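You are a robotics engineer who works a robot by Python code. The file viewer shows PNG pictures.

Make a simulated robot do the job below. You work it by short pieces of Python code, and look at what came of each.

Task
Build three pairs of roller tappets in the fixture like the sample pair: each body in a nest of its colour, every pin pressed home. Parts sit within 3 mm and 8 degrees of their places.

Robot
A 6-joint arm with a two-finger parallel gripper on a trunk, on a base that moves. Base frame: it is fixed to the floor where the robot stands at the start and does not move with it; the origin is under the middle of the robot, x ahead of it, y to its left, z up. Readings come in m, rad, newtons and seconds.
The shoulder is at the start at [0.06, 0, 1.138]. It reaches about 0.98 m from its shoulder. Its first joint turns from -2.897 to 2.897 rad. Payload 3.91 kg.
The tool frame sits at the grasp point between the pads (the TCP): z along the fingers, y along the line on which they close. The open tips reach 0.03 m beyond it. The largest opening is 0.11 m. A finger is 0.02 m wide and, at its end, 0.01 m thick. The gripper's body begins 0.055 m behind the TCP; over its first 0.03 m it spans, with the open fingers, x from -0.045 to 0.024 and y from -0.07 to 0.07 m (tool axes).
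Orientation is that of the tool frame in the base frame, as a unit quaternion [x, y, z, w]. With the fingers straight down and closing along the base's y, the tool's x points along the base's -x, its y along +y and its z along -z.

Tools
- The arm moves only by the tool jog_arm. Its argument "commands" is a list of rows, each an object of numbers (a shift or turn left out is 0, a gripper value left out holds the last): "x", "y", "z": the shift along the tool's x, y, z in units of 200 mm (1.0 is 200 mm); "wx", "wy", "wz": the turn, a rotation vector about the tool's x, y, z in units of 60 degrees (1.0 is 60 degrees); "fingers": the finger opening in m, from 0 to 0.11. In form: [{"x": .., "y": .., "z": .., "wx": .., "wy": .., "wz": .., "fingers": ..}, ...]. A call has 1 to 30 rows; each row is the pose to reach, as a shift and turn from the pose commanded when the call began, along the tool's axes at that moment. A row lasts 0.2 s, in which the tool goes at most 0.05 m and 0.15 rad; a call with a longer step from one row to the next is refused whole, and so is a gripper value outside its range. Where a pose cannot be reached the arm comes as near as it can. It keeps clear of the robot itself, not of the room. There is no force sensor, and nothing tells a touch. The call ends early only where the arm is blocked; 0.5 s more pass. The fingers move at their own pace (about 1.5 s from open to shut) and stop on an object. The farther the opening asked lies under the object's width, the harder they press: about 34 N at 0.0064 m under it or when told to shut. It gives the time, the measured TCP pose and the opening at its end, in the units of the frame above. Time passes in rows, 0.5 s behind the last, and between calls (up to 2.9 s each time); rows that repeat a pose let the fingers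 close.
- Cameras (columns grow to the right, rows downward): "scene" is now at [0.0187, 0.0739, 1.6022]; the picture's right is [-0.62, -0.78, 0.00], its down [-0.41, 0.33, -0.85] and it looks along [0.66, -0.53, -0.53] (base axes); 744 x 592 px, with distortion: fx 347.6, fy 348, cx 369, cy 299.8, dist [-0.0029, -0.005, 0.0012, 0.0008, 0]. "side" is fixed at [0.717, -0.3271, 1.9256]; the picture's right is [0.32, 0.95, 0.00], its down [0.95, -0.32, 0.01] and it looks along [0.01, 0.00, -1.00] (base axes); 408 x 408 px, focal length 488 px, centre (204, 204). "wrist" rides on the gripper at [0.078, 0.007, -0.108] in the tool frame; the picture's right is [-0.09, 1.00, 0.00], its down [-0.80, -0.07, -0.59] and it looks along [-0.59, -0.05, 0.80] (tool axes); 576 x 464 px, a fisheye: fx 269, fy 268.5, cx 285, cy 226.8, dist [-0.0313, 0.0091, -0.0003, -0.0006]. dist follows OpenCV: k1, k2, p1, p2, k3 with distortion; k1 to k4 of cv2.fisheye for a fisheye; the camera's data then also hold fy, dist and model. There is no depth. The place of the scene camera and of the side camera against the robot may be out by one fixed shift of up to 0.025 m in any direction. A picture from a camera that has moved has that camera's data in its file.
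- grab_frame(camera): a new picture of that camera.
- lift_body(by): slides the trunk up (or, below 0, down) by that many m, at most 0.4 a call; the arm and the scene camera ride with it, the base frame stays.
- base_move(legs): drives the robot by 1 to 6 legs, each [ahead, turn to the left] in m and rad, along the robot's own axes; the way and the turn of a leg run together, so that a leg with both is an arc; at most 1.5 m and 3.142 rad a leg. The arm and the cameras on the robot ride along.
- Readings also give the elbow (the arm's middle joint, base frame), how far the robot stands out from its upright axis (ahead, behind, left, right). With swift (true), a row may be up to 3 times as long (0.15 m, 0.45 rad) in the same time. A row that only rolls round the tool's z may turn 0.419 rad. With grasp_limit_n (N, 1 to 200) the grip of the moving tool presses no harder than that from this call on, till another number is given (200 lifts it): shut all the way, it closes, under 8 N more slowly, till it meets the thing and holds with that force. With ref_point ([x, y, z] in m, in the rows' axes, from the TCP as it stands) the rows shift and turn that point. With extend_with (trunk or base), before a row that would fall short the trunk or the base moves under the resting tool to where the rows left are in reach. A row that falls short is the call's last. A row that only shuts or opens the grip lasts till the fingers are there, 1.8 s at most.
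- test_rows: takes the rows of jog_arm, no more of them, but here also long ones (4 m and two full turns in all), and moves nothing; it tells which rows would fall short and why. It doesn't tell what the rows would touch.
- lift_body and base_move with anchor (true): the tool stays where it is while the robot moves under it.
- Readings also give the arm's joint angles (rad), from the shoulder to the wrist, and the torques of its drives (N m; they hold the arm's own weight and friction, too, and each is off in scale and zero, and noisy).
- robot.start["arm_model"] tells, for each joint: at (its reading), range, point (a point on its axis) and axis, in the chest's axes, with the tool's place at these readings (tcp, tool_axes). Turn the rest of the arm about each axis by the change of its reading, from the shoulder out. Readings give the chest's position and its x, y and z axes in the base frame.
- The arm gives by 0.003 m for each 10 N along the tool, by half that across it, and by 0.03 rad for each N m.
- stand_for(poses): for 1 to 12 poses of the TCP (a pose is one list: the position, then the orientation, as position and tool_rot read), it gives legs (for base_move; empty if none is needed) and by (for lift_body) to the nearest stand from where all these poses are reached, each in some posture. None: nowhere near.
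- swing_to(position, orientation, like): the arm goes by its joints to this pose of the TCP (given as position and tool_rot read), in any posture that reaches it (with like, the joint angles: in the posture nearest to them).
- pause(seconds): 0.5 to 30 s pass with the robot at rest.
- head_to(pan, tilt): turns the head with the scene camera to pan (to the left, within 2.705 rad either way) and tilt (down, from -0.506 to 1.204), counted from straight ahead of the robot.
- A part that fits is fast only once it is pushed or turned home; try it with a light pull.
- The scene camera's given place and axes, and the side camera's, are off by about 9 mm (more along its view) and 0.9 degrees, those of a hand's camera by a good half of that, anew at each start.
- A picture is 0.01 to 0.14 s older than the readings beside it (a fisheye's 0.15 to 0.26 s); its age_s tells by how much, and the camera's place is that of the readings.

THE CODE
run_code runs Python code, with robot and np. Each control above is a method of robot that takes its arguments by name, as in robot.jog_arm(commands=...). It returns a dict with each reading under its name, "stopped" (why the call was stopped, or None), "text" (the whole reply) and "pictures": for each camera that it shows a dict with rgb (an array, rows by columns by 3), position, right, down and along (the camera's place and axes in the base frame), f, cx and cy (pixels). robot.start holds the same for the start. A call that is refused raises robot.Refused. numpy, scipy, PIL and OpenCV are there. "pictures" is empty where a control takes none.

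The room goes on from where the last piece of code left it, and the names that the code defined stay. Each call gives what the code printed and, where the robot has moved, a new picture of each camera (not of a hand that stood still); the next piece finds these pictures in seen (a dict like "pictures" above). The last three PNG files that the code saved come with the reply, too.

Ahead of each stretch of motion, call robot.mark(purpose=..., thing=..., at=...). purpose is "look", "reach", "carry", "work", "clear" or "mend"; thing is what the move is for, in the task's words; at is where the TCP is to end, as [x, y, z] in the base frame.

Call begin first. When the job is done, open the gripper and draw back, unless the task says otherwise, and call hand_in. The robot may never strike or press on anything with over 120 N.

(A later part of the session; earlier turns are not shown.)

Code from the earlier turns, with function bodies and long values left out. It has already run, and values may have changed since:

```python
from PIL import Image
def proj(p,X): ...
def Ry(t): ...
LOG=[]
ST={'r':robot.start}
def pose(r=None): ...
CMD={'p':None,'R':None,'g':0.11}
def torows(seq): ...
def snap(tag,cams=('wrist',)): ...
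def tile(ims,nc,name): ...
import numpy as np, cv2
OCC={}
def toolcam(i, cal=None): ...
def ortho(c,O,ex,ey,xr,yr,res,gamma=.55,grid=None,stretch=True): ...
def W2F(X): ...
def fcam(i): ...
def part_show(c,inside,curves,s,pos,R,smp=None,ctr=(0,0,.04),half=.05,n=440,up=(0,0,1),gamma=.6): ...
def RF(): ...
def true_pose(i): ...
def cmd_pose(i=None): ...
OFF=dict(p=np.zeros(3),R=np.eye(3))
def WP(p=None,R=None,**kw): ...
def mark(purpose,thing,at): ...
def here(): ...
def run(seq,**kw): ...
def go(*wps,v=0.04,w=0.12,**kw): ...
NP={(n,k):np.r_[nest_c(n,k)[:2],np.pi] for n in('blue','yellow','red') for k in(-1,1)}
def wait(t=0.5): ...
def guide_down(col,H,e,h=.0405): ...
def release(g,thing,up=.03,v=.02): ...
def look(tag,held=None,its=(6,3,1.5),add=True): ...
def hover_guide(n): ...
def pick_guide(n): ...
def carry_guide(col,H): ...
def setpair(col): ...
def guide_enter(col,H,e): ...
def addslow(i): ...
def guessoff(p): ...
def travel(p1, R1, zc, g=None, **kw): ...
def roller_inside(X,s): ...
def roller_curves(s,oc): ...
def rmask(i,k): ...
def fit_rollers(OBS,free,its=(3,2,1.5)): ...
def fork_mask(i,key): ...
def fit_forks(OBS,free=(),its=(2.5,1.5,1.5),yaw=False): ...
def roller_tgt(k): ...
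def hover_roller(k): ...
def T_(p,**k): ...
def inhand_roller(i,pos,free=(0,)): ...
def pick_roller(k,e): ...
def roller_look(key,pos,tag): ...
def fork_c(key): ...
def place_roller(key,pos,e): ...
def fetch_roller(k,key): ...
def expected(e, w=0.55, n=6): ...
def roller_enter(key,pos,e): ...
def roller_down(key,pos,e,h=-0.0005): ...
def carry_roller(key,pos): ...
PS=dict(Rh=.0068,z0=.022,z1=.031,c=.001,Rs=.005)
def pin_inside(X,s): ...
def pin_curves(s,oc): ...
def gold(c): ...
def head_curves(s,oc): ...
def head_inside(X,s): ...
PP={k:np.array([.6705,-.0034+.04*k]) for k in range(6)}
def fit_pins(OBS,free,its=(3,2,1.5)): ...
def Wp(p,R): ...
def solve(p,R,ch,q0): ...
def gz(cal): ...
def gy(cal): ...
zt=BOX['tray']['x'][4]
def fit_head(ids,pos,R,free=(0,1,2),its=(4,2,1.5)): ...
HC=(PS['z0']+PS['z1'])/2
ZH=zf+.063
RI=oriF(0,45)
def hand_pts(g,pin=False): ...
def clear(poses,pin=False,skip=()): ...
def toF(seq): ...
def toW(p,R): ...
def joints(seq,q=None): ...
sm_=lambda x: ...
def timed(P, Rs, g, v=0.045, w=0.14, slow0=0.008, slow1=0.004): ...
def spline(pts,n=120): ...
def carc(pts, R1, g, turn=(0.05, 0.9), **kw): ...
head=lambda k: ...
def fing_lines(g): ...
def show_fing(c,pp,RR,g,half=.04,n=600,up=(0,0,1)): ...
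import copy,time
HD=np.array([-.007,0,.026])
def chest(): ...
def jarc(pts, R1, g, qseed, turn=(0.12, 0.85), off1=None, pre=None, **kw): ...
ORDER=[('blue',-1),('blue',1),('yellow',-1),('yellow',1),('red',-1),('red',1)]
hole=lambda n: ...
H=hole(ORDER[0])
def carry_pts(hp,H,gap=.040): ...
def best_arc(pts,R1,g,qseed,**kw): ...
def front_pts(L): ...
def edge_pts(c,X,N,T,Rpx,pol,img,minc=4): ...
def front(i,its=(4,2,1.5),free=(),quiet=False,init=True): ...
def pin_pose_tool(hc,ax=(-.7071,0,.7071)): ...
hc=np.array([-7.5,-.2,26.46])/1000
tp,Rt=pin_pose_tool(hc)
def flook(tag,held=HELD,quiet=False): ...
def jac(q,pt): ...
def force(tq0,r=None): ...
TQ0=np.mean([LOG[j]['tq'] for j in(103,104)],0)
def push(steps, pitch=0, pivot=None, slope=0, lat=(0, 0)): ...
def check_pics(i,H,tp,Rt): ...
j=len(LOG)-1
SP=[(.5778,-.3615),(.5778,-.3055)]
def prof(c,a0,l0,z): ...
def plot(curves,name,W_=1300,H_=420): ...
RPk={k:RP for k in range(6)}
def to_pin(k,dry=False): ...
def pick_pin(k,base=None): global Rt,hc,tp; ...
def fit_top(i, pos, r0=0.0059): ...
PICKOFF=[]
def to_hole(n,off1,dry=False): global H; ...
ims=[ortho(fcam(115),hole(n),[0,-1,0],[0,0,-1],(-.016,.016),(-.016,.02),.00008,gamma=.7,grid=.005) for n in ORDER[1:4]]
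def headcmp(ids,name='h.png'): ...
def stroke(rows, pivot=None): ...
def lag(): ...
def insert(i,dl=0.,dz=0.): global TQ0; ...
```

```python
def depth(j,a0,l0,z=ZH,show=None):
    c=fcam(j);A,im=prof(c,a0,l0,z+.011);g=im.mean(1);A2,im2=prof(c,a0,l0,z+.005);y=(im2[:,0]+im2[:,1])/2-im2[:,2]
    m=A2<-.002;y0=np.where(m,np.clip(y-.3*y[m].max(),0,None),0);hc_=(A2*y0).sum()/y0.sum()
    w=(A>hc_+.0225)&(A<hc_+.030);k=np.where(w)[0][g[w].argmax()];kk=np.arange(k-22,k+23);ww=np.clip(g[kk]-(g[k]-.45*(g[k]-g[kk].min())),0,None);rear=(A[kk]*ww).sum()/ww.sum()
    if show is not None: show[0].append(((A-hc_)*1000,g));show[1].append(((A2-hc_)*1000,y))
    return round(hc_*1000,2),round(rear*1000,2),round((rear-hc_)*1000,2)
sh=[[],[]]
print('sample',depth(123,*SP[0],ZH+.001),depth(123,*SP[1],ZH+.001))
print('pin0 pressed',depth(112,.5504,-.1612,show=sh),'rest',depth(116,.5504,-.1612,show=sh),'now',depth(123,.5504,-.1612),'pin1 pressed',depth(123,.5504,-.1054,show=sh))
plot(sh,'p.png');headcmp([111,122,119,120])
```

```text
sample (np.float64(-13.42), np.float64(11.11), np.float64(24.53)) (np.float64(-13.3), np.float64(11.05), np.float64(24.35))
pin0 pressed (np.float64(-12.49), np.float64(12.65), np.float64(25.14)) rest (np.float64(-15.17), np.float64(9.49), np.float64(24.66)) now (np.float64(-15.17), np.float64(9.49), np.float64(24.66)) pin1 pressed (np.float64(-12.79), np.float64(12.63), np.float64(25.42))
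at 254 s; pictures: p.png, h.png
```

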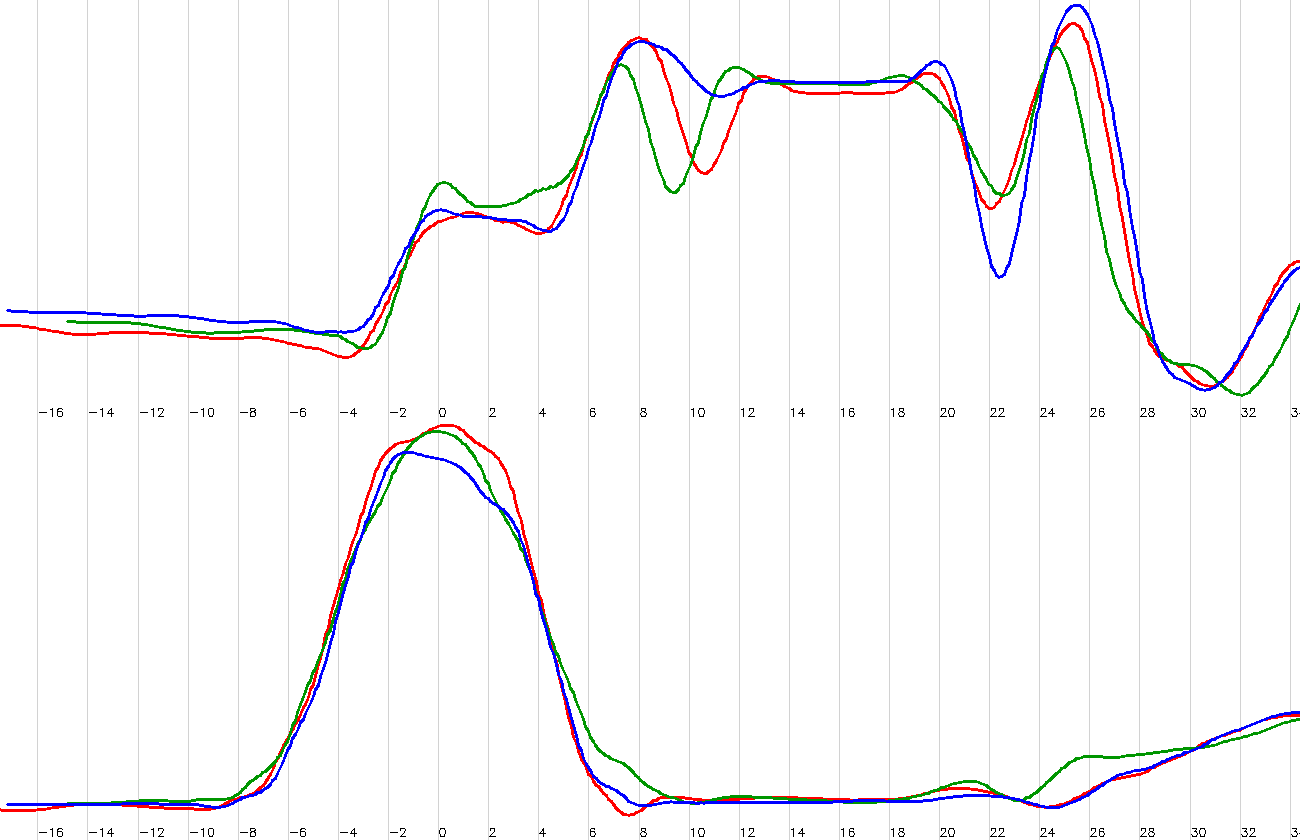

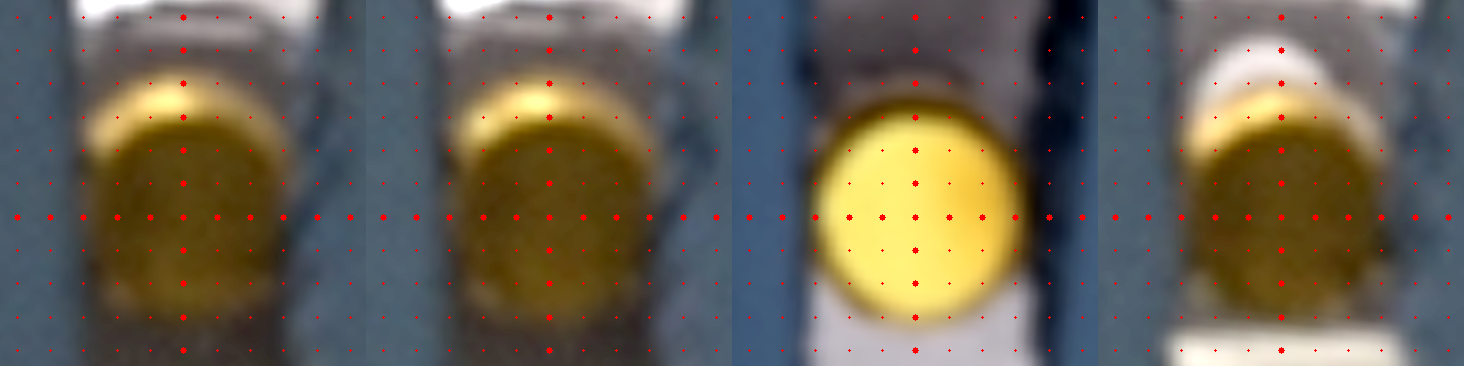

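```python
def let_go(i):
    # take the load off until the body stands upright, then open and draw back
    pp,RR=true_pose(i);pc,Rc=cmd_pose();free=np.array([.0012,.0016,-.0035]);d=(pp-pc)-free+[-.003,0,-.0005];d[1]*=.5
    mark('clear','pin',pp+[-.014,0,0])
    stroke([(*(d*.35),-.5),(*(d*.8),-1.2),(*d,-1.5),(*d,-1.5,.024),(*(d+[-.004,0,0]),-1.5,.024),(*(d+[-.010,0,.001]),-1.5,.024)])
    OFF['p']=free.copy();OFF['R']=np.eye(3)
    ps=snap('released',('side',));return len(LOG)-1
print([depth(94,.5504,NP[n][1]) for n in ORDER[:1]])
j=let_go(122);print('depth',depth(j,.5504,H[1]))
POFF=(-.0003,.0033,-.0045)
to_pin(2)
```

```text
Traceback (most recent call last):
  File "code108", line 8, in <module>
    print([depth(94,.5504,NP[n][1]) for n in ORDER[:1]])
           ~~~~~^^^^^^^^^^^^^^^^^^^
  File "code107", line 4, in depth
    w=(A>hc_+.0225)&(A<hc_+.030);k=np.where(w)[0][g[w].argmax()];kk=np.arange(k-22,k+23);ww=np.clip(g[kk]-(g[k]-.45*(g[k]-g[kk].min())),0,None);rear=(A[kk]*ww).sum()/ww.sum()
                                                                                                    ~^^^^
IndexError: index 520 is out of bounds for axis 0 with size 520
at 254 s; pictures: none, as the robot has not moved
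```

```python
j=let_go(122)
try: print('depth',depth(j,.5504,H[1]))
except Exception as e: print(e)
POFF=(-.0003,.0033,-.0045)
to_pin(2)
Image.fromarray(ortho(fcam(j),[.5504,-.1333,ZH],[0,-1,0],[-1,0,0],(-.06,.06),(-.03,.04),.00012,gamma=1,grid=.005)).save('o.png')
```

```text
t 255.8 tcp(T) [ 0.5008 -0.106   0.9753] err mm [ 0.8  1.2 -3.2] rot err deg [ 0.11 -0.09 -0.06] grip 0.0244 stopped None q [0.627, 0.52, 0.0, 2.354, -0.421, -0.536, 0.152] tq [-0.12, -23.78, 0.09, -4.3, 0.16, -1.07, 0.01]
pic 124 released side
depth (np.float64(-16.5), np.float64(8.9), np.float64(25.4))
rows 20 min q6 0.027 end q [0.43 1.18 0.   0.92 0.69 1.48 0.89]
{('fing', 'forks'): (24, 0), ('fing', 'strip'): (24, 18)}
t 261.0 tcp(T) [0.6747 0.0627 0.9538] err mm [-0.6  1.9 -2.9] rot err deg [ 0.19 -0.1  -0.18] grip 0.0244 stopped None q [0.429, 1.18, 0.0, 0.929, 0.691, 1.475, 0.885] tq [-0.19, -42.3, 0.03, -7.06, 0.65, 0.66, -0.05]
pic 125 pin2 above wrist
loc 125 n 325 med 0.10 tcp [0.6746 0.0643 0.9528] true-cmd mm [-0.73  3.45 -3.93] deg [-0.03 -0.06  0.1 ] true-read [ 0.8  1.3 -0.4  0.9 -0.5 -0.6] sd [0.08 0.1  0.1 ]
pin [0.6704 0.0768 0.8878] shift [-0.09  0.12] err [-0.42  0.13 14.56]
at 261 s; pictures: scene, wrist, side, h.png, o.png
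```

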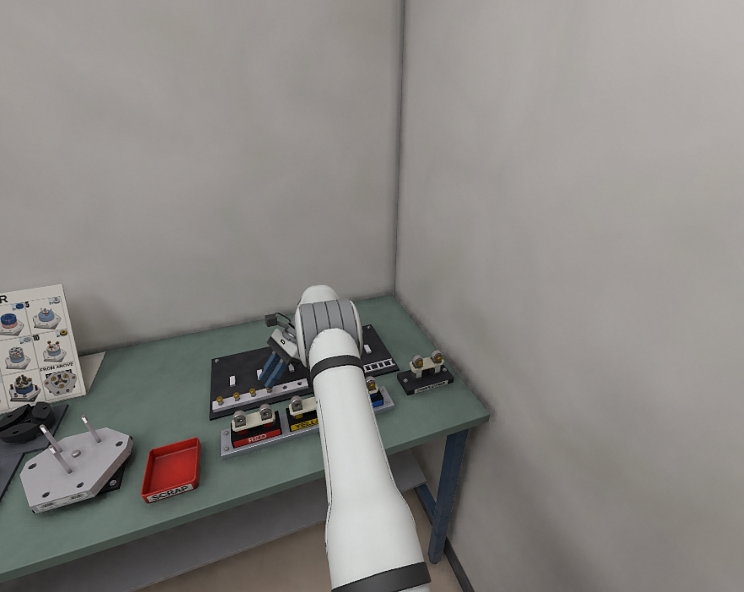

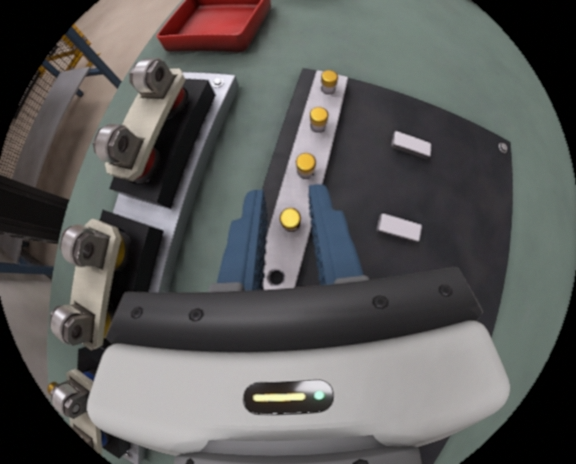

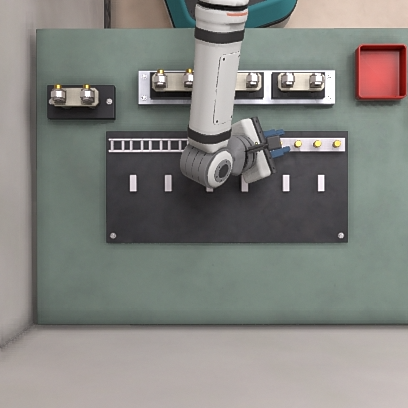

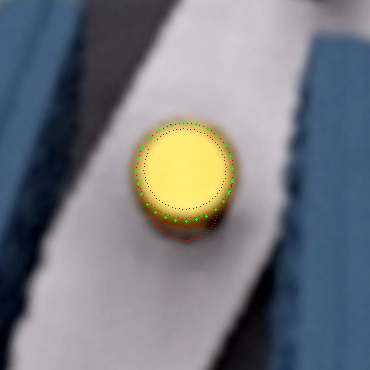

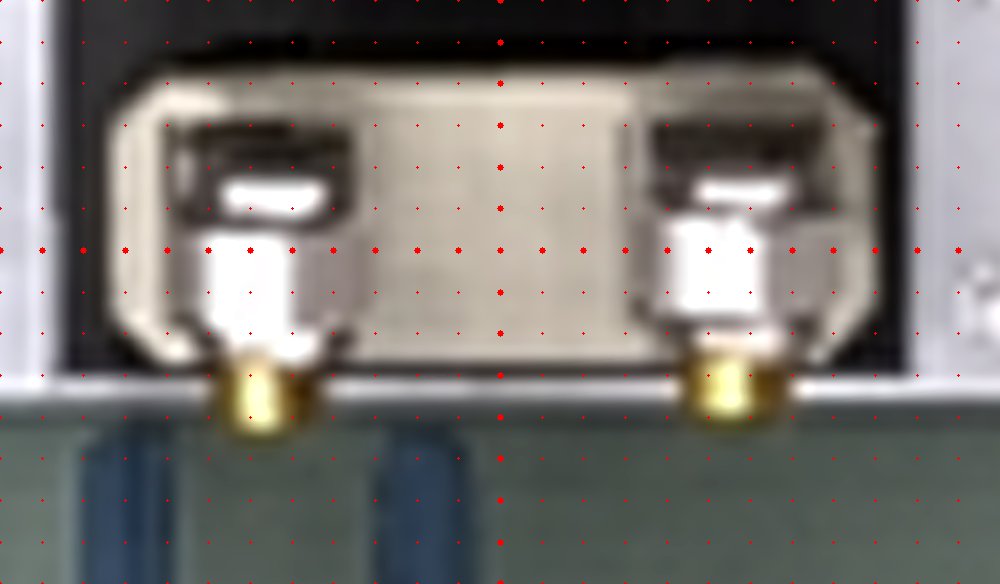

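```python
def gold_a(j,X):
    c=fcam(j);A,im=prof(c,X[0]+.004,X[1],X[2]+.005);y=(im[:,0]+im[:,1])/2-im[:,2];m=np.abs(A+.004)<.011;y0=np.where(m,np.clip(y-.3*y[m].max(),0,None),0);return (A*y0).sum()/y0.sum()+.004
HC0=np.array([-7.5,-.2,26.46])/1000
for nm,iw,j in(('pin0',101,102),('pin0',105,106),('pin0',107,108),('pin0',109,110),('pin0',111,112),('pin0',113,114),('pin1',120,121),('pin1',122,123)):
    pp,RR=true_pose(iw);X=pp+RR@HC0;print(nm,iw,'gold centre minus first grip estimate, mm: %.2f'%(gold_a(j,X)*1000),'tcp a %.4f'%pp[0],'read a %.4f'%W2F(LOG[iw]['tcp'])[0][0])
ims=[]
for iw,j in((101,102),(120,121),(111,112),(122,123)):
    pp,RR=true_pose(iw);X=pp+RR@HC0;ims.append(ortho(fcam(j),X+[0,0,.003],[0,-1,0],[-1,0,0],(-.022,.022),(-.034,.04),.00012,gamma=.8,grid=.005))
tile(ims,4,'o.png')
```

```text
pin0 101 gold centre minus first grip estimate, mm: 0.84 tcp a 0.4767 read a 0.4749
pin0 105 gold centre minus first grip estimate, mm: 0.82 tcp a 0.4991 read a 0.4980
pin0 107 gold centre minus first grip estimate, mm: 0.70 tcp a 0.5081 read a 0.5068
pin0 109 gold centre minus first grip estimate, mm: 0.29 tcp a 0.5140 read a 0.5137
pin0 111 gold centre minus first grip estimate, mm: 0.40 tcp a 0.5143 read a 0.5140
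pin0 113 gold centre minus first grip estimate, mm: -0.13 tcp a 0.5072 read a 0.5054
pin1 120 gold centre minus first grip estimate, mm: 0.53 tcp a 0.4826 read a 0.4816
pin1 122 gold centre minus first grip estimate, mm: -0.34 tcp a 0.5145 read a 0.5131
at 261 s; pictures: o.png
```

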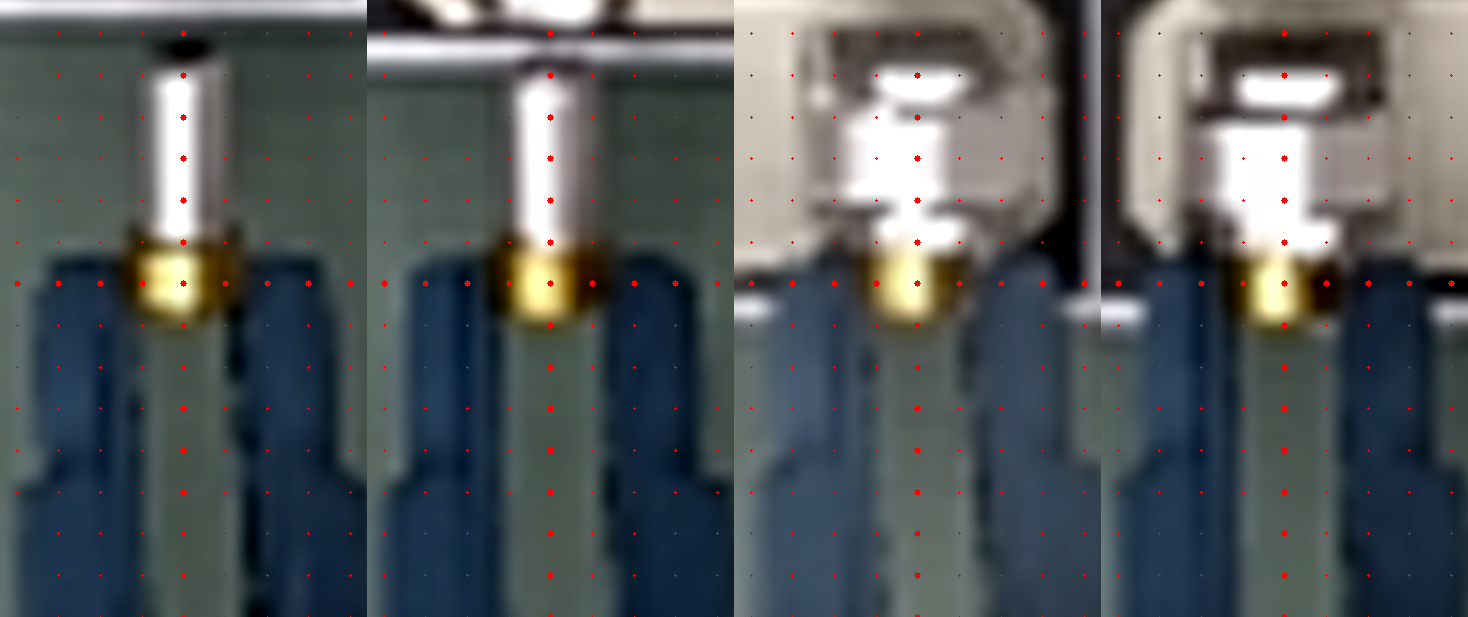

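```python
UP=.002
def pick_pin(k,base=None):
    global hc,tp,Rt
    R=RPk[k];h=head(k)+[0,0,UP];base=np.mean(PICKOFF+[np.array([0,.003,-.0036])],0) if base is None else np.array(base)
    OFF['p']=OFF['p']+.4*(base-OFF['p']);OFF['R']=np.eye(3)
    go(WP(h-R@HD+[0,0,.006],R),WP(h-R@HD+[0,0,.0015],R),WP(h-R@HD,R))
    i,pp,RR=look('pin%d at'%k,add=False);e=pp+RR@HD-h;print('err',np.round(e*1000,2));PICKOFF.append(OFF['p'].copy())
    assert np.abs(e).max()<.004
    pc,Rc=cmd_pose();w=[T_(pc-e*[1,1,.8]),dict(n=1)] if (np.abs(e)>[.0008,.0008,.00045]).any() else []
    go(*w,dict(g=0.0,n=2));OCC.pop('pin%d'%k,None)
    i,pp,RR=look('pin%d gripped'%k,None,add=False)
    cs=fcam(i);pos=fit_top(i,np.r_[PP[k],zt]);hc=RR.T@(pos+[0,0,HC]-pp);ax=RR.T@[0,0,-1.];ax[1]=0
    print('grip',ST['r']['grip_width'],'head in tool',np.round(hc*1000,2),'pin moved',np.round((pos[:2]-PP[k])*1000,2));tp,Rt=pin_pose_tool(hc,ax)
    tile([part_show(toolcam(i),pin_inside,pin_curves,PS,tp,Rt,None,(0,0,.022),.016,500,(1,0,0),gamma=.6)],1,'g.png')
    assert .011<ST['r']['grip_width']<.0135
    return i
ig=pick_pin(2)
```

```text
t 262.4 tcp(T) [0.6744 0.0612 0.9405] err mm [-0.9  0.4 -3.7] rot err deg [ 0.19 -0.1  -0.18] grip 0.0244 stopped None q [0.431, 1.203, 0.0, 0.916, 0.691, 1.466, 0.878] tq [-0.73, -42.8, 0.01, -7.44, 0.74, 0.71, 0.0]
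pic 126 pin2 at wrist
loc 126 n 340 med 0.09 tcp [0.6753 0.0633 0.9405] true-cmd mm [-0.12  2.53 -3.73] deg [-0.08 -0.09  0.11] true-read [ 0.7  0.7  0.   0.6 -0.8 -0.7] sd [0.07 0.09 0.09]
err [ 0.34 -0.93  0.27]
t 264.1 tcp(T) [0.6749 0.0644 0.9422] err mm [-0.1  2.7 -1.8] rot err deg [-0.02 -0.1  -0.09] grip 0.0122 stopped None q [0.429, 1.201, 0.0, 0.92, 0.693, 1.464, 0.878] tq [-0.07, -41.76, 0.0, -7.28, 0.7, 0.75, -0.05]
pic 127 pin2 gripped wrist
loc 127 n 334 med 0.10 tcp [0.6751 0.0649 0.9409] true-cmd mm [-0.    3.14 -3.13] deg [-0.07 -0.04  0.13] true-read [ 0.6  0.8 -1.   0.8  1.7 -0. ] sd [0.07 0.09 0.09]
grip 0.0122 head in tool [-9.33 -0.21 27.45] pin moved [ 0.11 -0.05]
at 265 s; pictures: scene, wrist, side, g.png
```

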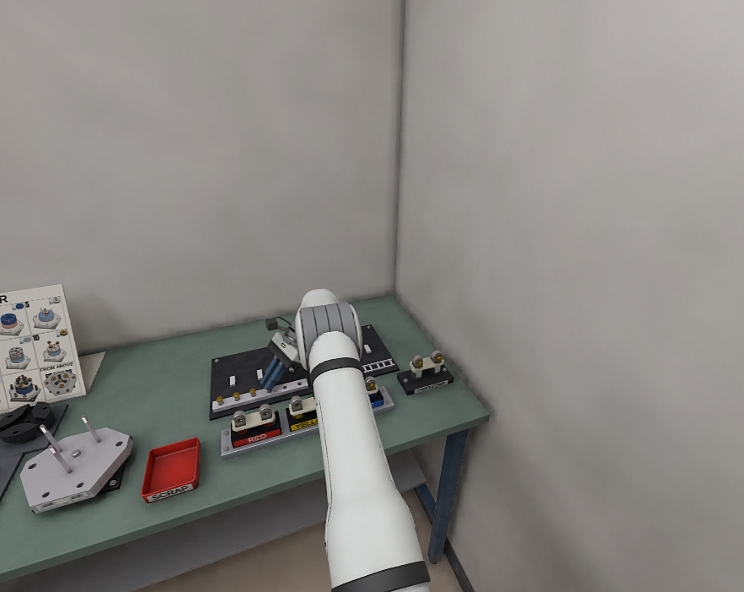

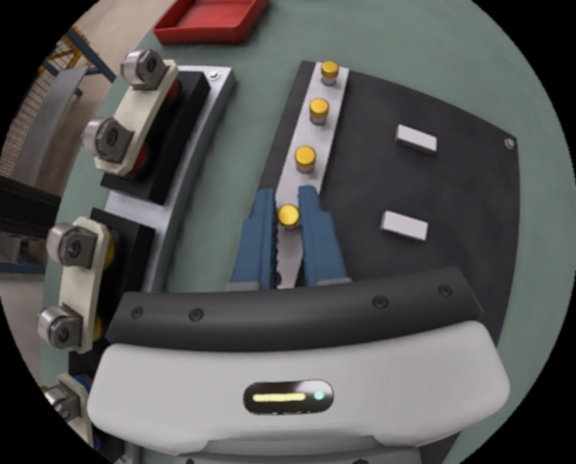

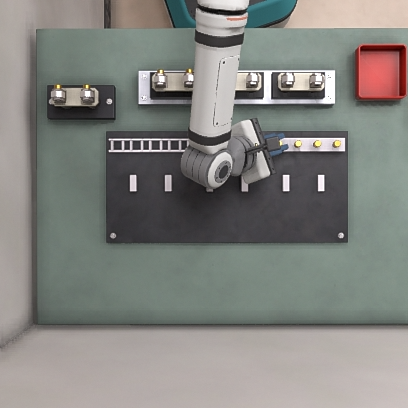

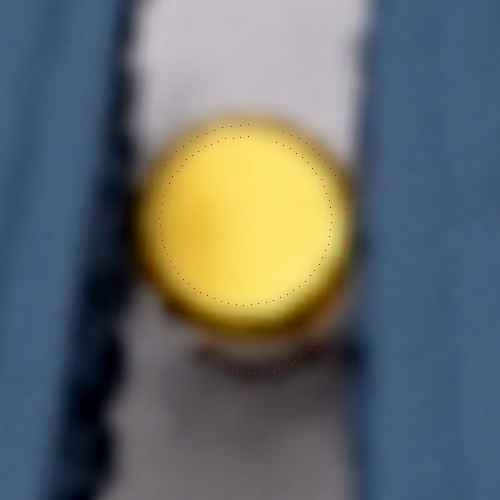

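```python
def holes(ids,ns,name='o.png'):
    tile([ortho(fcam(i),hole(n),[0,-1,0],[0,0,-1],(-.016,.016),(-.016,.02),.00009,gamma=.7,grid=.005) for i in ids for n in ns],4,name)
im_=to_hole(ORDER[2],(.0011,.0013,-.0036))
holes([120,122],[ORDER[2]]);headcmp([ig,im_],'g.png')
```

```text
rows 20 min q6 0.030 end q [ 0.45  0.47  0.    2.48 -0.16 -0.59  0.04]
{('pin', 'forks'): (20, 15), ('pin', 'guides'): (28, 15)}
t 269.5 tcp(T) [ 0.4809 -0.0359  0.975 ] err mm [ 0.3  2.1 -2.6] rot err deg [ 0.12  0.06 -0.09] grip 0.0123 stopped None q [0.442, 0.485, 0.0, 2.452, -0.15, -0.583, 0.04] tq [0.15, -23.33, 0.03, -3.92, 0.15, -1.17, -0.03]
pic 128 pin at mouth wrist
front 128 n 194 med [-0.21, -0.03, -0.02, 0.09] mad 0.10 tcp [ 0.482  -0.0361  0.974 ] true-cmd [ 1.37  1.78 -3.52] deg [-0.09  0.08 -0.01] true-read [ 0.5 -0.7 -1.6  0.1  0.9  0.4] sd [0.2  0.17 0.14 1.04 2.42 1.27]
tip-hole mm [-4.75  0.46 -0.19] grip 0.0123
pic 129 check side
at 270 s; pictures: scene, wrist, side, h.png, o.png, g.png
```

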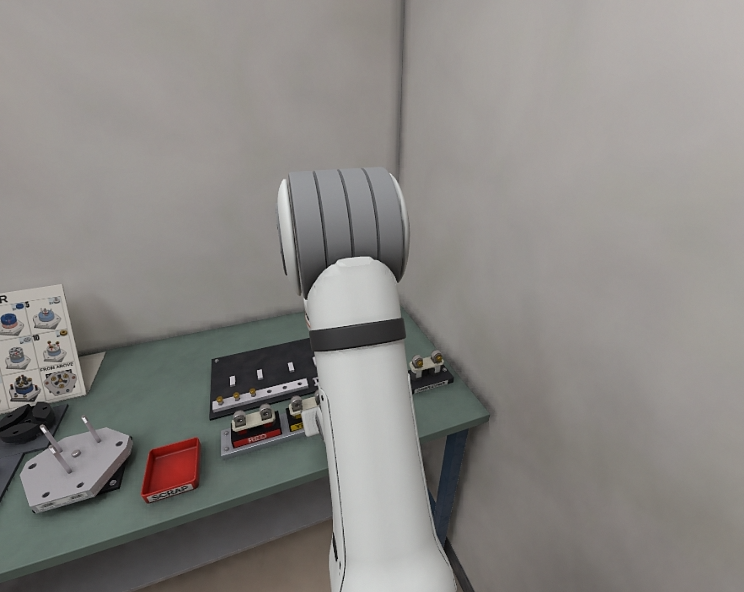

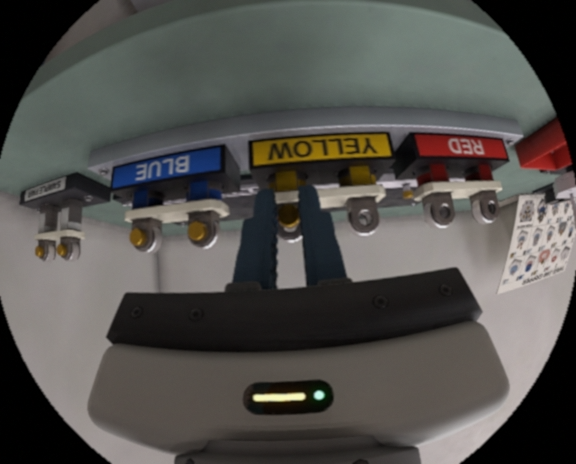

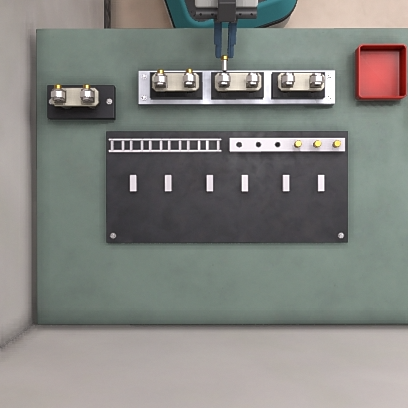

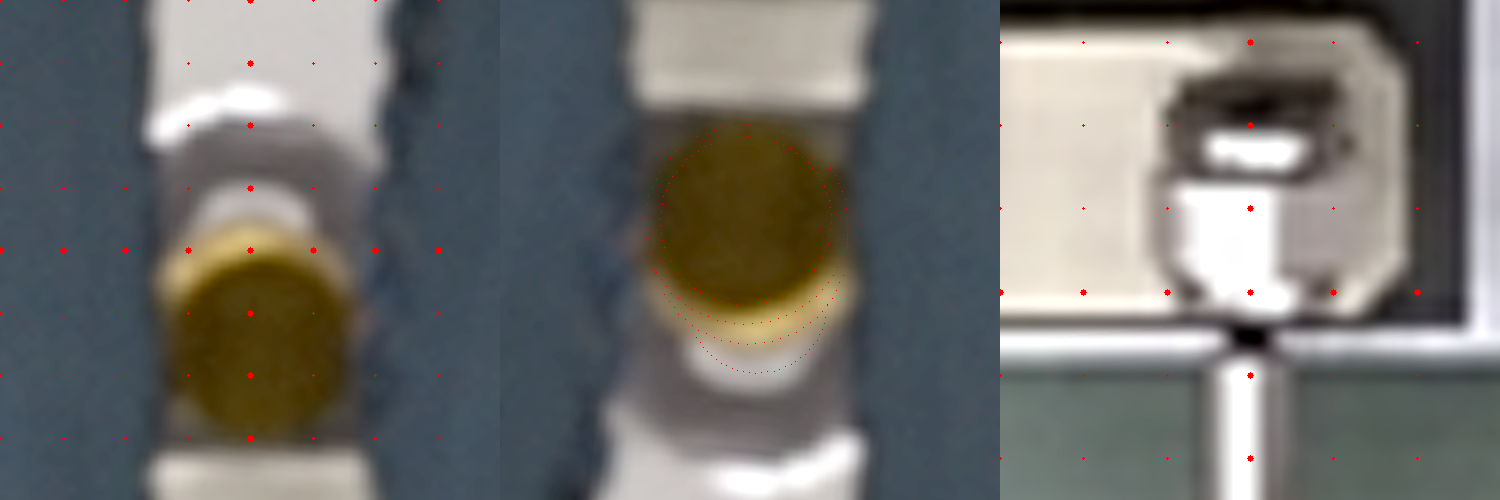

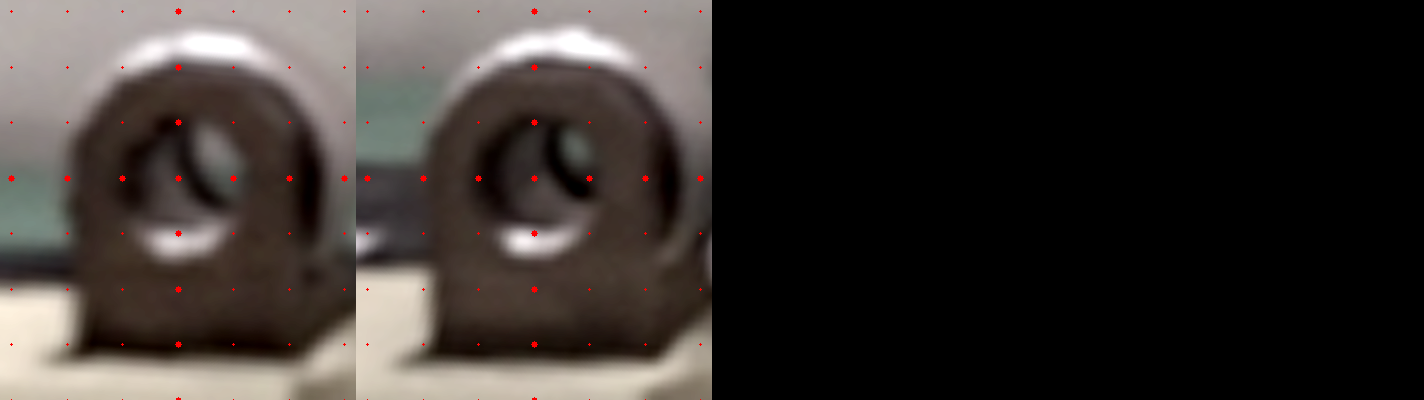

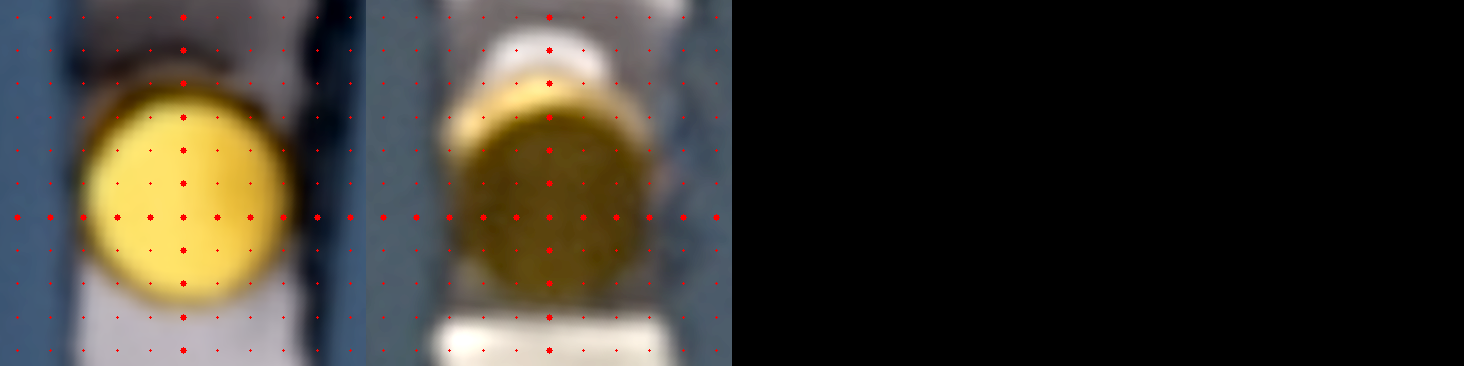

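```python
ip=insert(im_,dl=-.0002);j=len(LOG)-1
print('depth',depth(j,.5504,H[1]),'blue',depth(j,.5504,-.1612),depth(j,.5504,-.1054))
pp,RR=true_pose(ip);print('tip a %.4f'%(pp+RR@tp)[0],'tcp',pp)
```

```text
t 271.5 tcp(T) [ 0.496  -0.0363  0.9754] err mm [-1.4  2.3 -2.1] rot err deg [ 0.14  0.16 -0.09] grip 0.0123 stopped None q [0.435, 0.497, 0.0, 2.403, -0.148, -0.543, 0.047] tq [-0.98, -25.08, 0.07, -5.69, 0.2, -2.11, -0.1]
half in: F [1.6 0.6 3.7] lag [-1.6  0.3  0.3]
t 273.3 tcp(T) [ 0.5114 -0.0377  0.9761] err mm [-8.3  1.4 -0. ] rot err deg [-0.27 -0.03 -0.39] grip 0.0123 stopped None q [0.436, 0.511, 0.0, 2.347, -0.182, -0.476, 0.073] tq [2.35, -21.82, 0.01, -11.08, 0.7, -3.46, 0.02]
pic 130 pin pressed wrist
front 130 n 193 med [-0.16, -0.03, 0.01, 0.08] mad 0.10 tcp [ 0.5121 -0.0368  0.9757] true-cmd [-7.64  2.18 -0.4 ] deg [ 0.01 -0.02  0.53] true-read [ 0.4 -0.  -0.5  1.2  0.7 -1.1] sd [0.18 0.13 0.08 1.01 2.3  1.02]
pressed: tip-hole mm [25.01  0.21  0.21] F [18.2 -4.8 -5.9] [16.3 -4.3 -3.9] grip 0.0123
pic 131 check side
depth (np.float64(-12.72), np.float64(12.74), np.float64(25.46)) blue (np.float64(-15.14), np.float64(9.48), np.float64(24.61)) (np.float64(-16.39), np.float64(8.89), np.float64(25.28))
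tip a 0.5648 tcp [ 0.5121 -0.0368  0.9757]
at 274 s; pictures: scene, wrist, side, h.png
```

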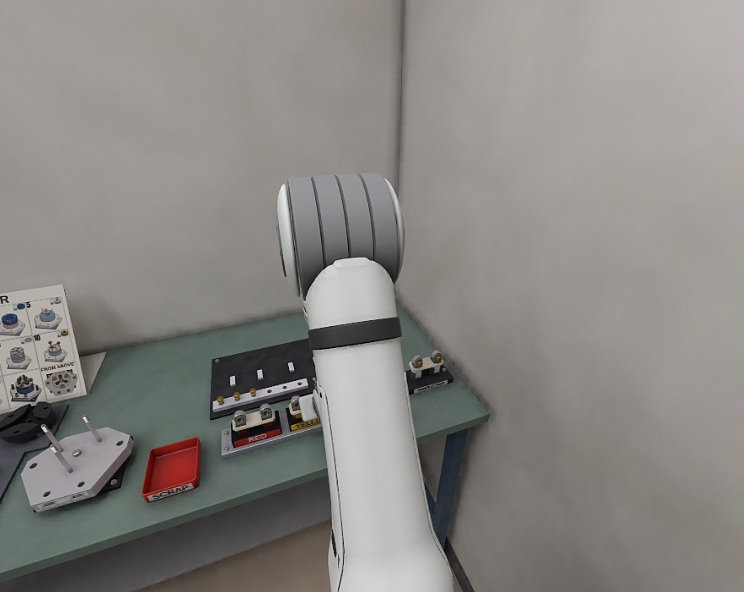

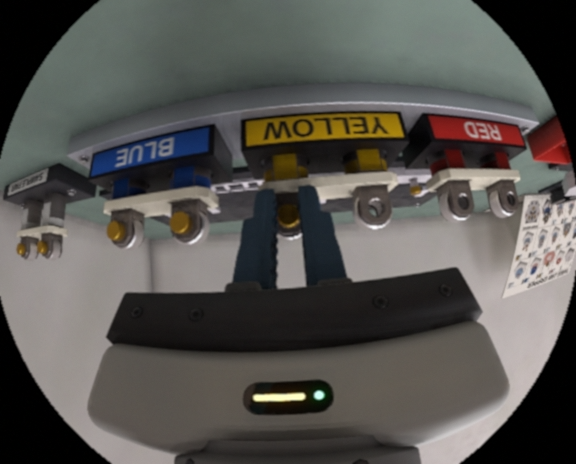

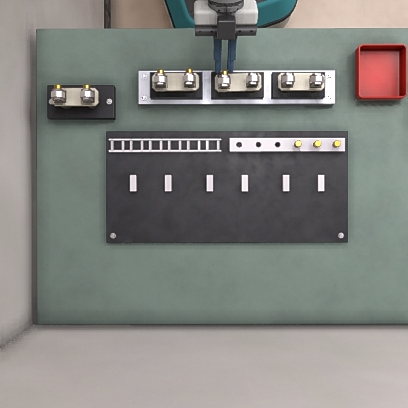

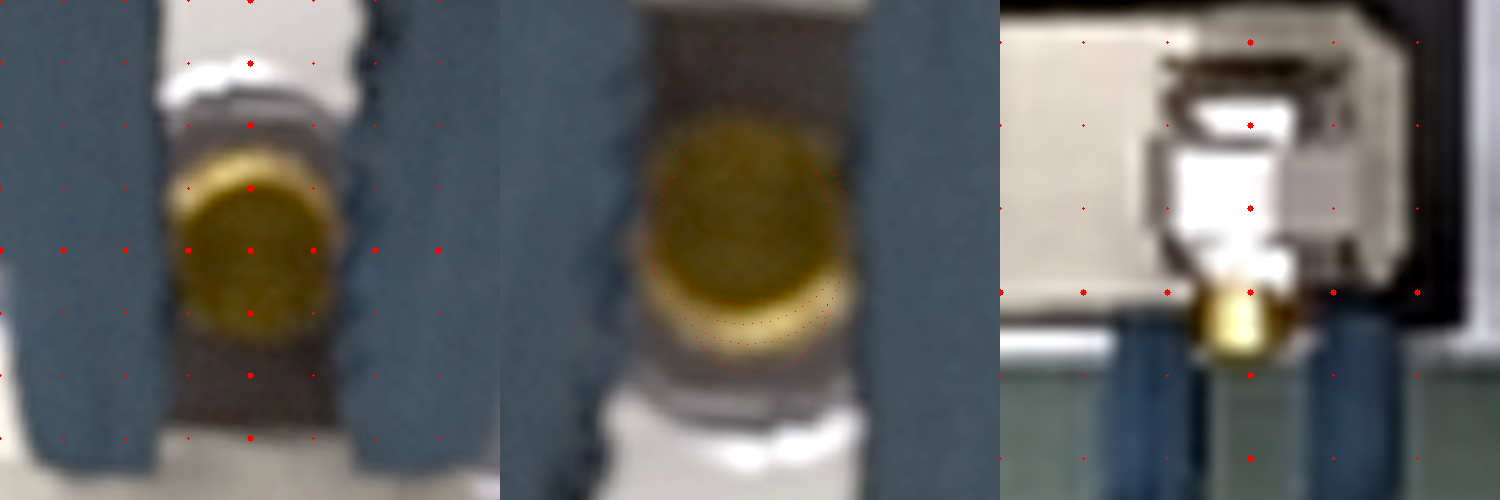

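```python
stroke([(.003,.0003,-.0007,0),(.006,.0006,-.0014,0),(.008,.0007,-.0019,0)])
F=force(TQ0);i,pp,RR=flook('pin pressed more');print('tip-hole mm',np.round((pp+RR@tp-H)*1000,2),'F',F,force(TQ0),'grip',ST['r']['grip_width']);j=check_pics(i,H,tp,Rt)
print('depth',depth(j,.5504,H[1]));ip=i
```

```text
t 274.6 tcp(T) [ 0.5148 -0.0366  0.9759] err mm [-12.9   1.8   1.7] rot err deg [-0.04  0.18 -0.24] grip 0.0122 stopped None q [0.431, 0.52, 0.0, 2.332, -0.162, -0.464, 0.065] tq [-1.39, -22.37, 0.06, -13.79, 0.17, -4.88, -0.04]
pic 132 pin pressed more wrist
front 132 n 193 med [-0.18, -0.02, 0.03, 0.07] mad 0.08 tcp [ 0.516  -0.0365  0.9746] true-cmd [-11.75   1.84   0.35] deg [-0.12  0.23  0.11] true-read [ 1.2 -0.4 -1.5  0.8  1.  -1.6] sd [0.17 0.13 0.07 1.   2.28 0.98]
tip-hole mm [28.84  0.15 -1.17] F [24.8  1.1 -5.7] [22.6  0.3 -3.3] grip 0.0122
pic 133 check side
depth (np.float64(-12.53), np.float64(12.77), np.float64(25.3))
at 275 s; pictures: scene, wrist, side, h.png
```

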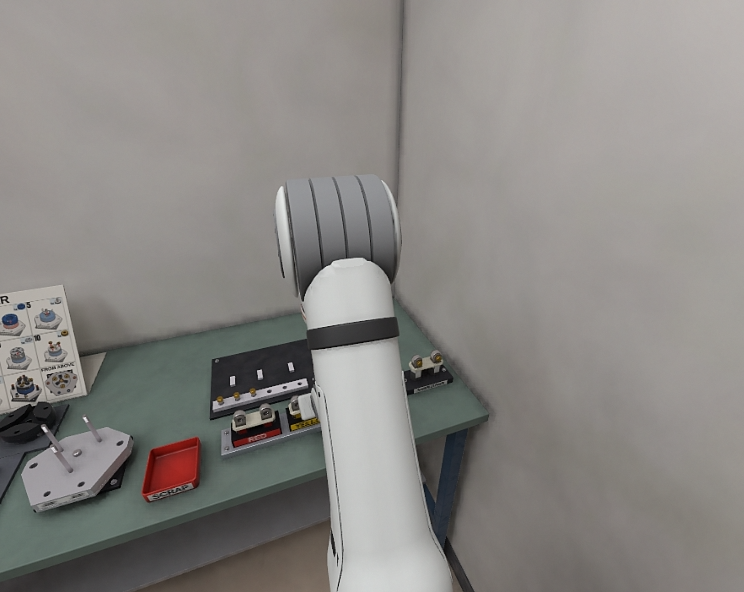

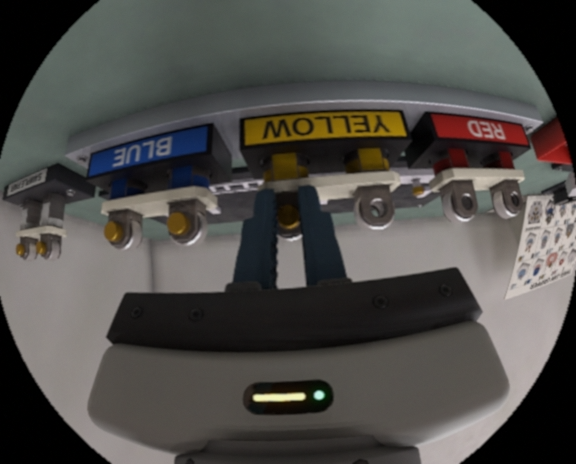

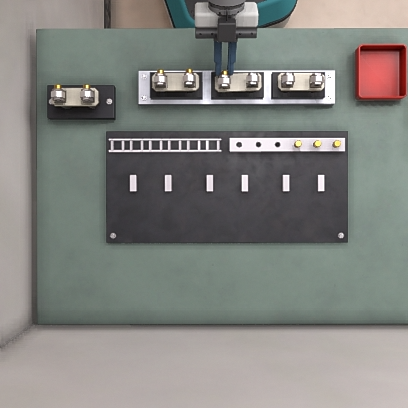

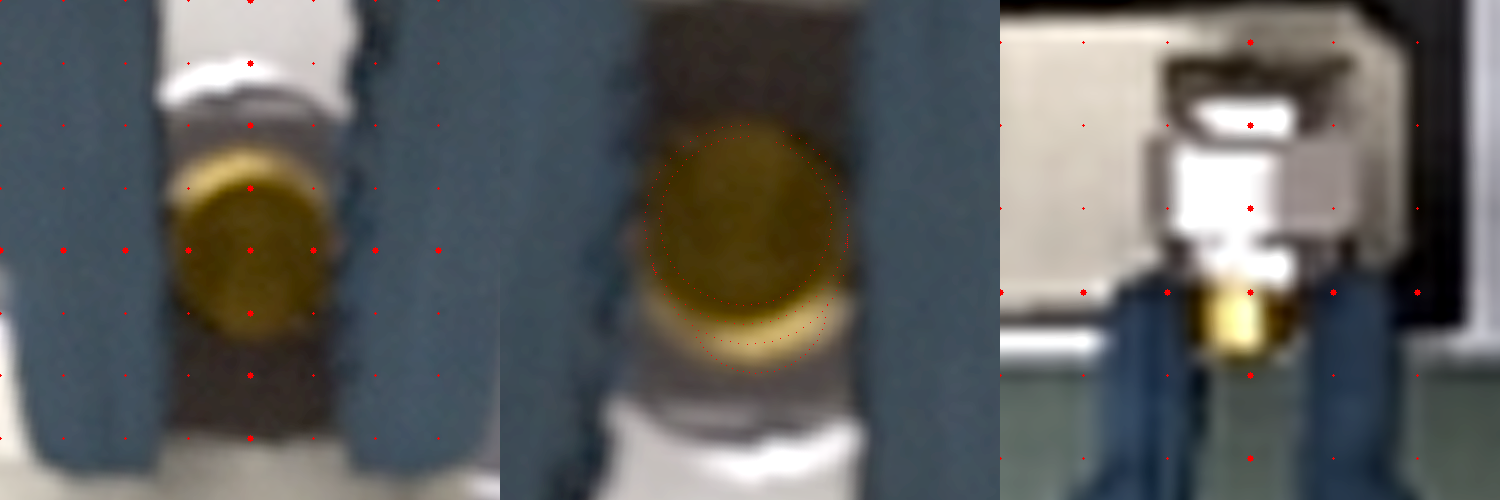

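```python
def slant(i,a0,l0,z0=ZH,ret=False):
    # offsets along l, on the plane through the fork's centre, of the fork's neck and of the gold head
    c=fcam(i);o=c['position'];t=(l0-o[1])/(a0-o[0]);s=(o[2]-z0)/(a0-o[0]);Ls=np.arange(-.04,.04,.0001)
    def line(zs):
        X=np.array([(a0,l0+l,z0+z) for l in Ls for z in zs]);uv=proj(c,X).astype(np.float32)
        return cv2.remap(c['rgb'].astype(np.float32),uv[:,0].reshape(len(Ls),-1),uv[:,1].reshape(len(Ls),-1),cv2.INTER_CUBIC).mean(1)
    im=line(np.linspace(-.002,.002,5)-.015*s);y=np.clip((im[:,0]+im[:,1])/2-im[:,2],0,None)/(im.mean(1)+15);m=np.abs(Ls-.015*t)<.016
    th=.45*y[m].max();k=np.where(m&(y>th))[0];hl,hr=Ls[k[0]],Ls[k[-1]]
    g=line(np.linspace(-.0135,-.0115,4)).mean(1);d=np.gradient(g);hw=.0102+.0108*abs(t)
    def edge(x,sg):
        w=np.where(np.abs(Ls-x)<.004)[0];k=w[(sg*d[w]).argmax()];kk=np.arange(k-12,k+13);ww=np.clip(sg*d[kk]-.5*sg*d[k],0,None);return (Ls[kk]*ww).sum()/ww.sum()
    fl,fr=edge(-hw,-1),edge(hw,1)
    print(i,'tan %.2f'%t,'fork %.2f w %.1f'%((fl+fr)*500,(fr-fl)*1000),'head %.2f w %.1f'%((hl+hr)*500,(hr-hl)*1000),'-> protrusion of head centre %.2f'%(((hl+hr)-(fl+fr))*500/t) if abs(t)>.2 else '')
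    im=ortho(c,[a0,l0,z0],[0,-1,0],[0,0,-1],(-.03,.03),(-.016,.024),.00016,gamma=.7)
    for x in(hl,hr): cv2.line(im,(int((.03-x)/.00016),80),(int((.03-x)/.00016),150),(255,0,0))
    for x in(fl,fr): cv2.line(im,(int((.03-x)/.00016),160),(int((.03-x)/.00016),200),(255,0,0))
    return im
ims=[]
print('blue-1');ims+=[slant(i,.5504,-.1612) for i in(115,120,128,132)]
print('blue+1');ims+=[slant(i,.5502,-.1054) for i in(128,130,132,132)]
print('sample');ims+=[slant(i,.580,-.3055,ZH+.001) for i in(101,105,111,122)]+[slant(i,.580,-.3615,ZH+.001) for i in(101,105,111,115)]
tile(ims,4,'o.png')
```

```text
blue-1
115 tan -0.02 fork -0.74 w 20.3 head -0.85 w 15.5 
120 tan -0.30 fork -2.55 w 29.9 head -5.25 w 16.1 -> protrusion of head centre 9.07
128 tan -0.65 fork -1.04 w 33.7 head -10.10 w 18.6 -> protrusion of head centre 14.03
132 tan -0.78 fork -1.28 w 36.3 head -12.45 w 20.5 -> protrusion of head centre 14.41
blue+1
128 tan -0.37 fork -0.66 w 27.6 head -6.20 w 16.4 -> protrusion of head centre 15.02
130 tan -0.42 fork -1.13 w 28.5 head -7.20 w 17.2 -> protrusion of head centre 14.34
132 tan -0.44 fork -1.18 w 29.1 head -7.40 w 17.6 -> protrusion of head centre 14.09
132 tan -0.44 fork -1.18 w 29.1 head -7.40 w 17.6 -> protrusion of head centre 14.09
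sample
101 tan -0.63 fork -1.19 w 32.8 head -10.30 w 17.8 -> protrusion of head centre 14.38
105 tan -0.70 fork -1.14 w 33.9 head -11.20 w 18.4 -> protrusion of head centre 14.40
111 tan -0.75 fork -1.18 w 35.3 head -12.20 w 19.0 -> protrusion of head centre 14.67
122 tan -1.03 fork -1.63 w 40.0 head -16.25 w 21.1 -> protrusion of head centre 14.13
101 tan -0.87 fork -1.35 w 38.3 head -13.90 w 19.6 -> protrusion of head centre 14.42
105 tan -0.96 fork -1.52 w 39.7 head -15.25 w 21.1 -> protrusion of head centre 14.30
111 tan -1.03 fork -1.93 w 40.5 head -16.60 w 21.6 -> protrusion of head centre 14.19
115 tan -0.96 fork -1.60 w 39.1 head -15.05 w 20.7 -> protrusion of head centre 14.07
at 275 s; pictures: o.png
```

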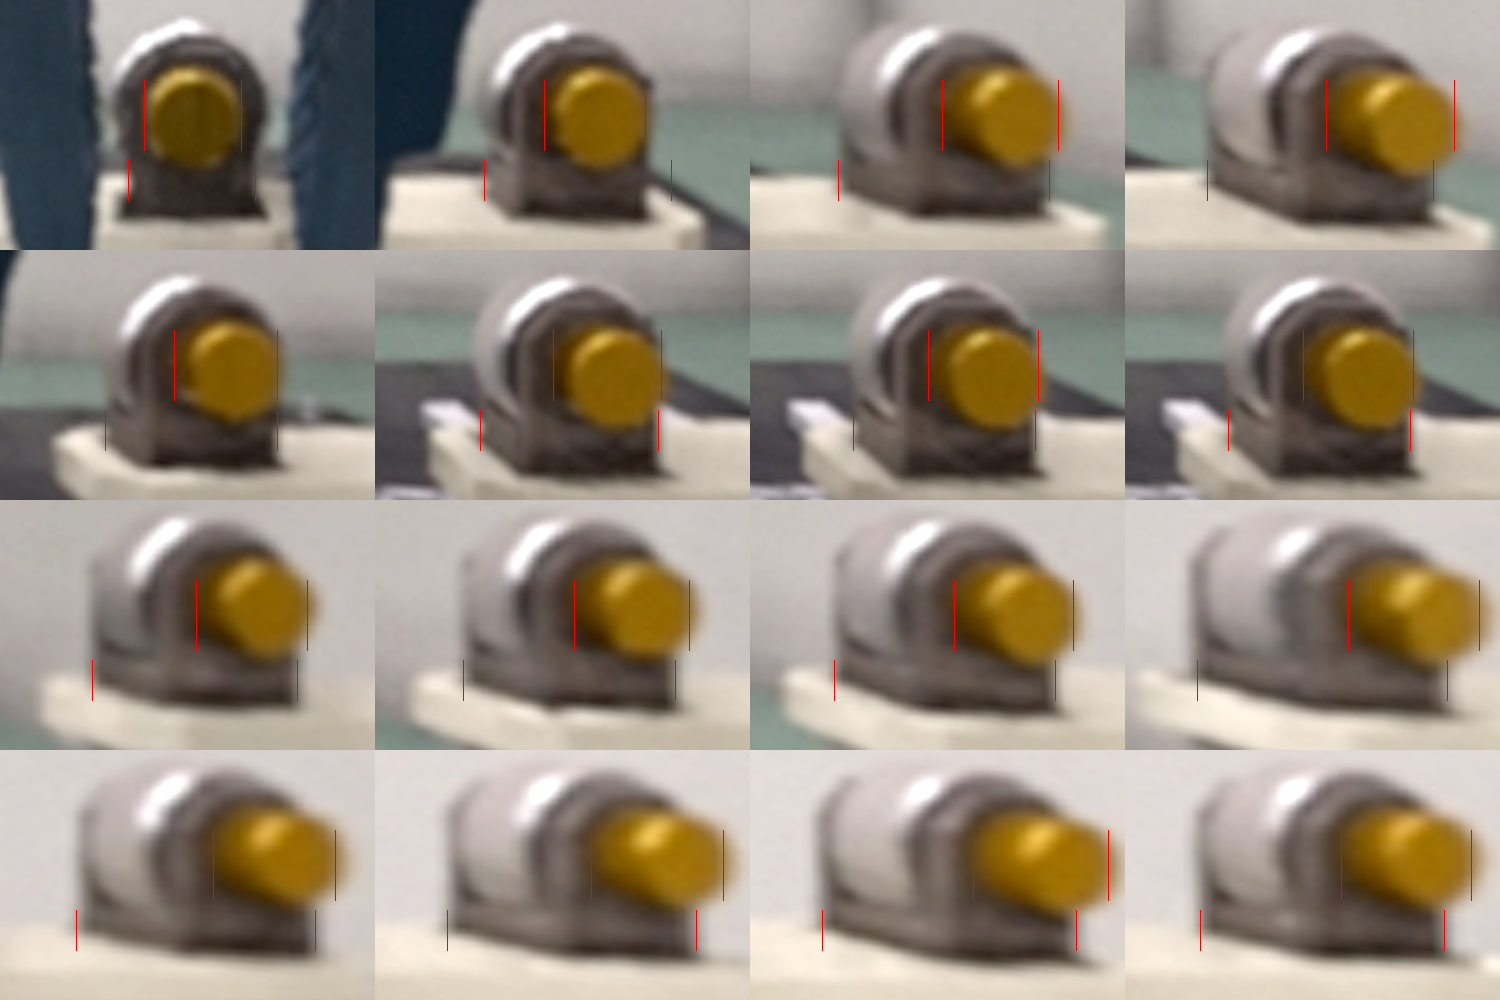

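```python
j=let_go(ip)
try: print('depth',depth(j,.5504,H[1]))
except Exception as e: print(e)
POFF=(-.0004,.0032,-.004)
to_pin(3)
Image.fromarray(ortho(fcam(j),[.5504,-.07,ZH],[0,-1,0],[-1,0,0],(-.12,.12),(-.03,.04),.00018,gamma=1,grid=.01)).save('o.png')
```

```text
t 276.9 tcp(T) [ 0.5003 -0.0363  0.9749] err mm [-1.2  2.  -2.3] rot err deg [ 0.01 -0.21 -0.26] grip 0.0245 stopped None q [0.436, 0.504, 0.0, 2.395, -0.152, -0.546, 0.045] tq [-0.38, -23.7, 0.15, -4.01, 0.16, -1.2, -0.01]
pic 134 released side
depth (np.float64(-16.6), np.float64(8.95), np.float64(25.55))
rows 19 min q6 0.033 end q [0.38 1.17 0.   0.94 0.72 1.44 0.92]
{('fing', 'forks'): (24, 0), ('fing', 'strip'): (24, 17)}
t 281.5 tcp(T) [0.6749 0.1003 0.954 ] err mm [-0.4 -0.7 -2.2] rot err deg [ 0.26 -0.1  -0.33] grip 0.0245 stopped None q [0.377, 1.171, 0.0, 0.944, 0.716, 1.443, 0.915] tq [-0.21, -42.26, 0.13, -7.16, 0.72, 0.73, -0.04]
pic 135 pin3 above wrist
loc 135 n 273 med 0.11 tcp [0.6749 0.1023 0.9538] true-cmd mm [-0.49  1.37 -2.38] deg [-0.01  0.07  0.33] true-read [ 0.4  1.7 -0.5  1.3  2.   0.1] sd [0.09 0.11 0.1 ]
pin [0.6704 0.1169 0.8878] shift [0.05 0.11] err [-0.19 -1.86 15.62]
at 282 s; pictures: scene, wrist, side, h.png, o.png
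```

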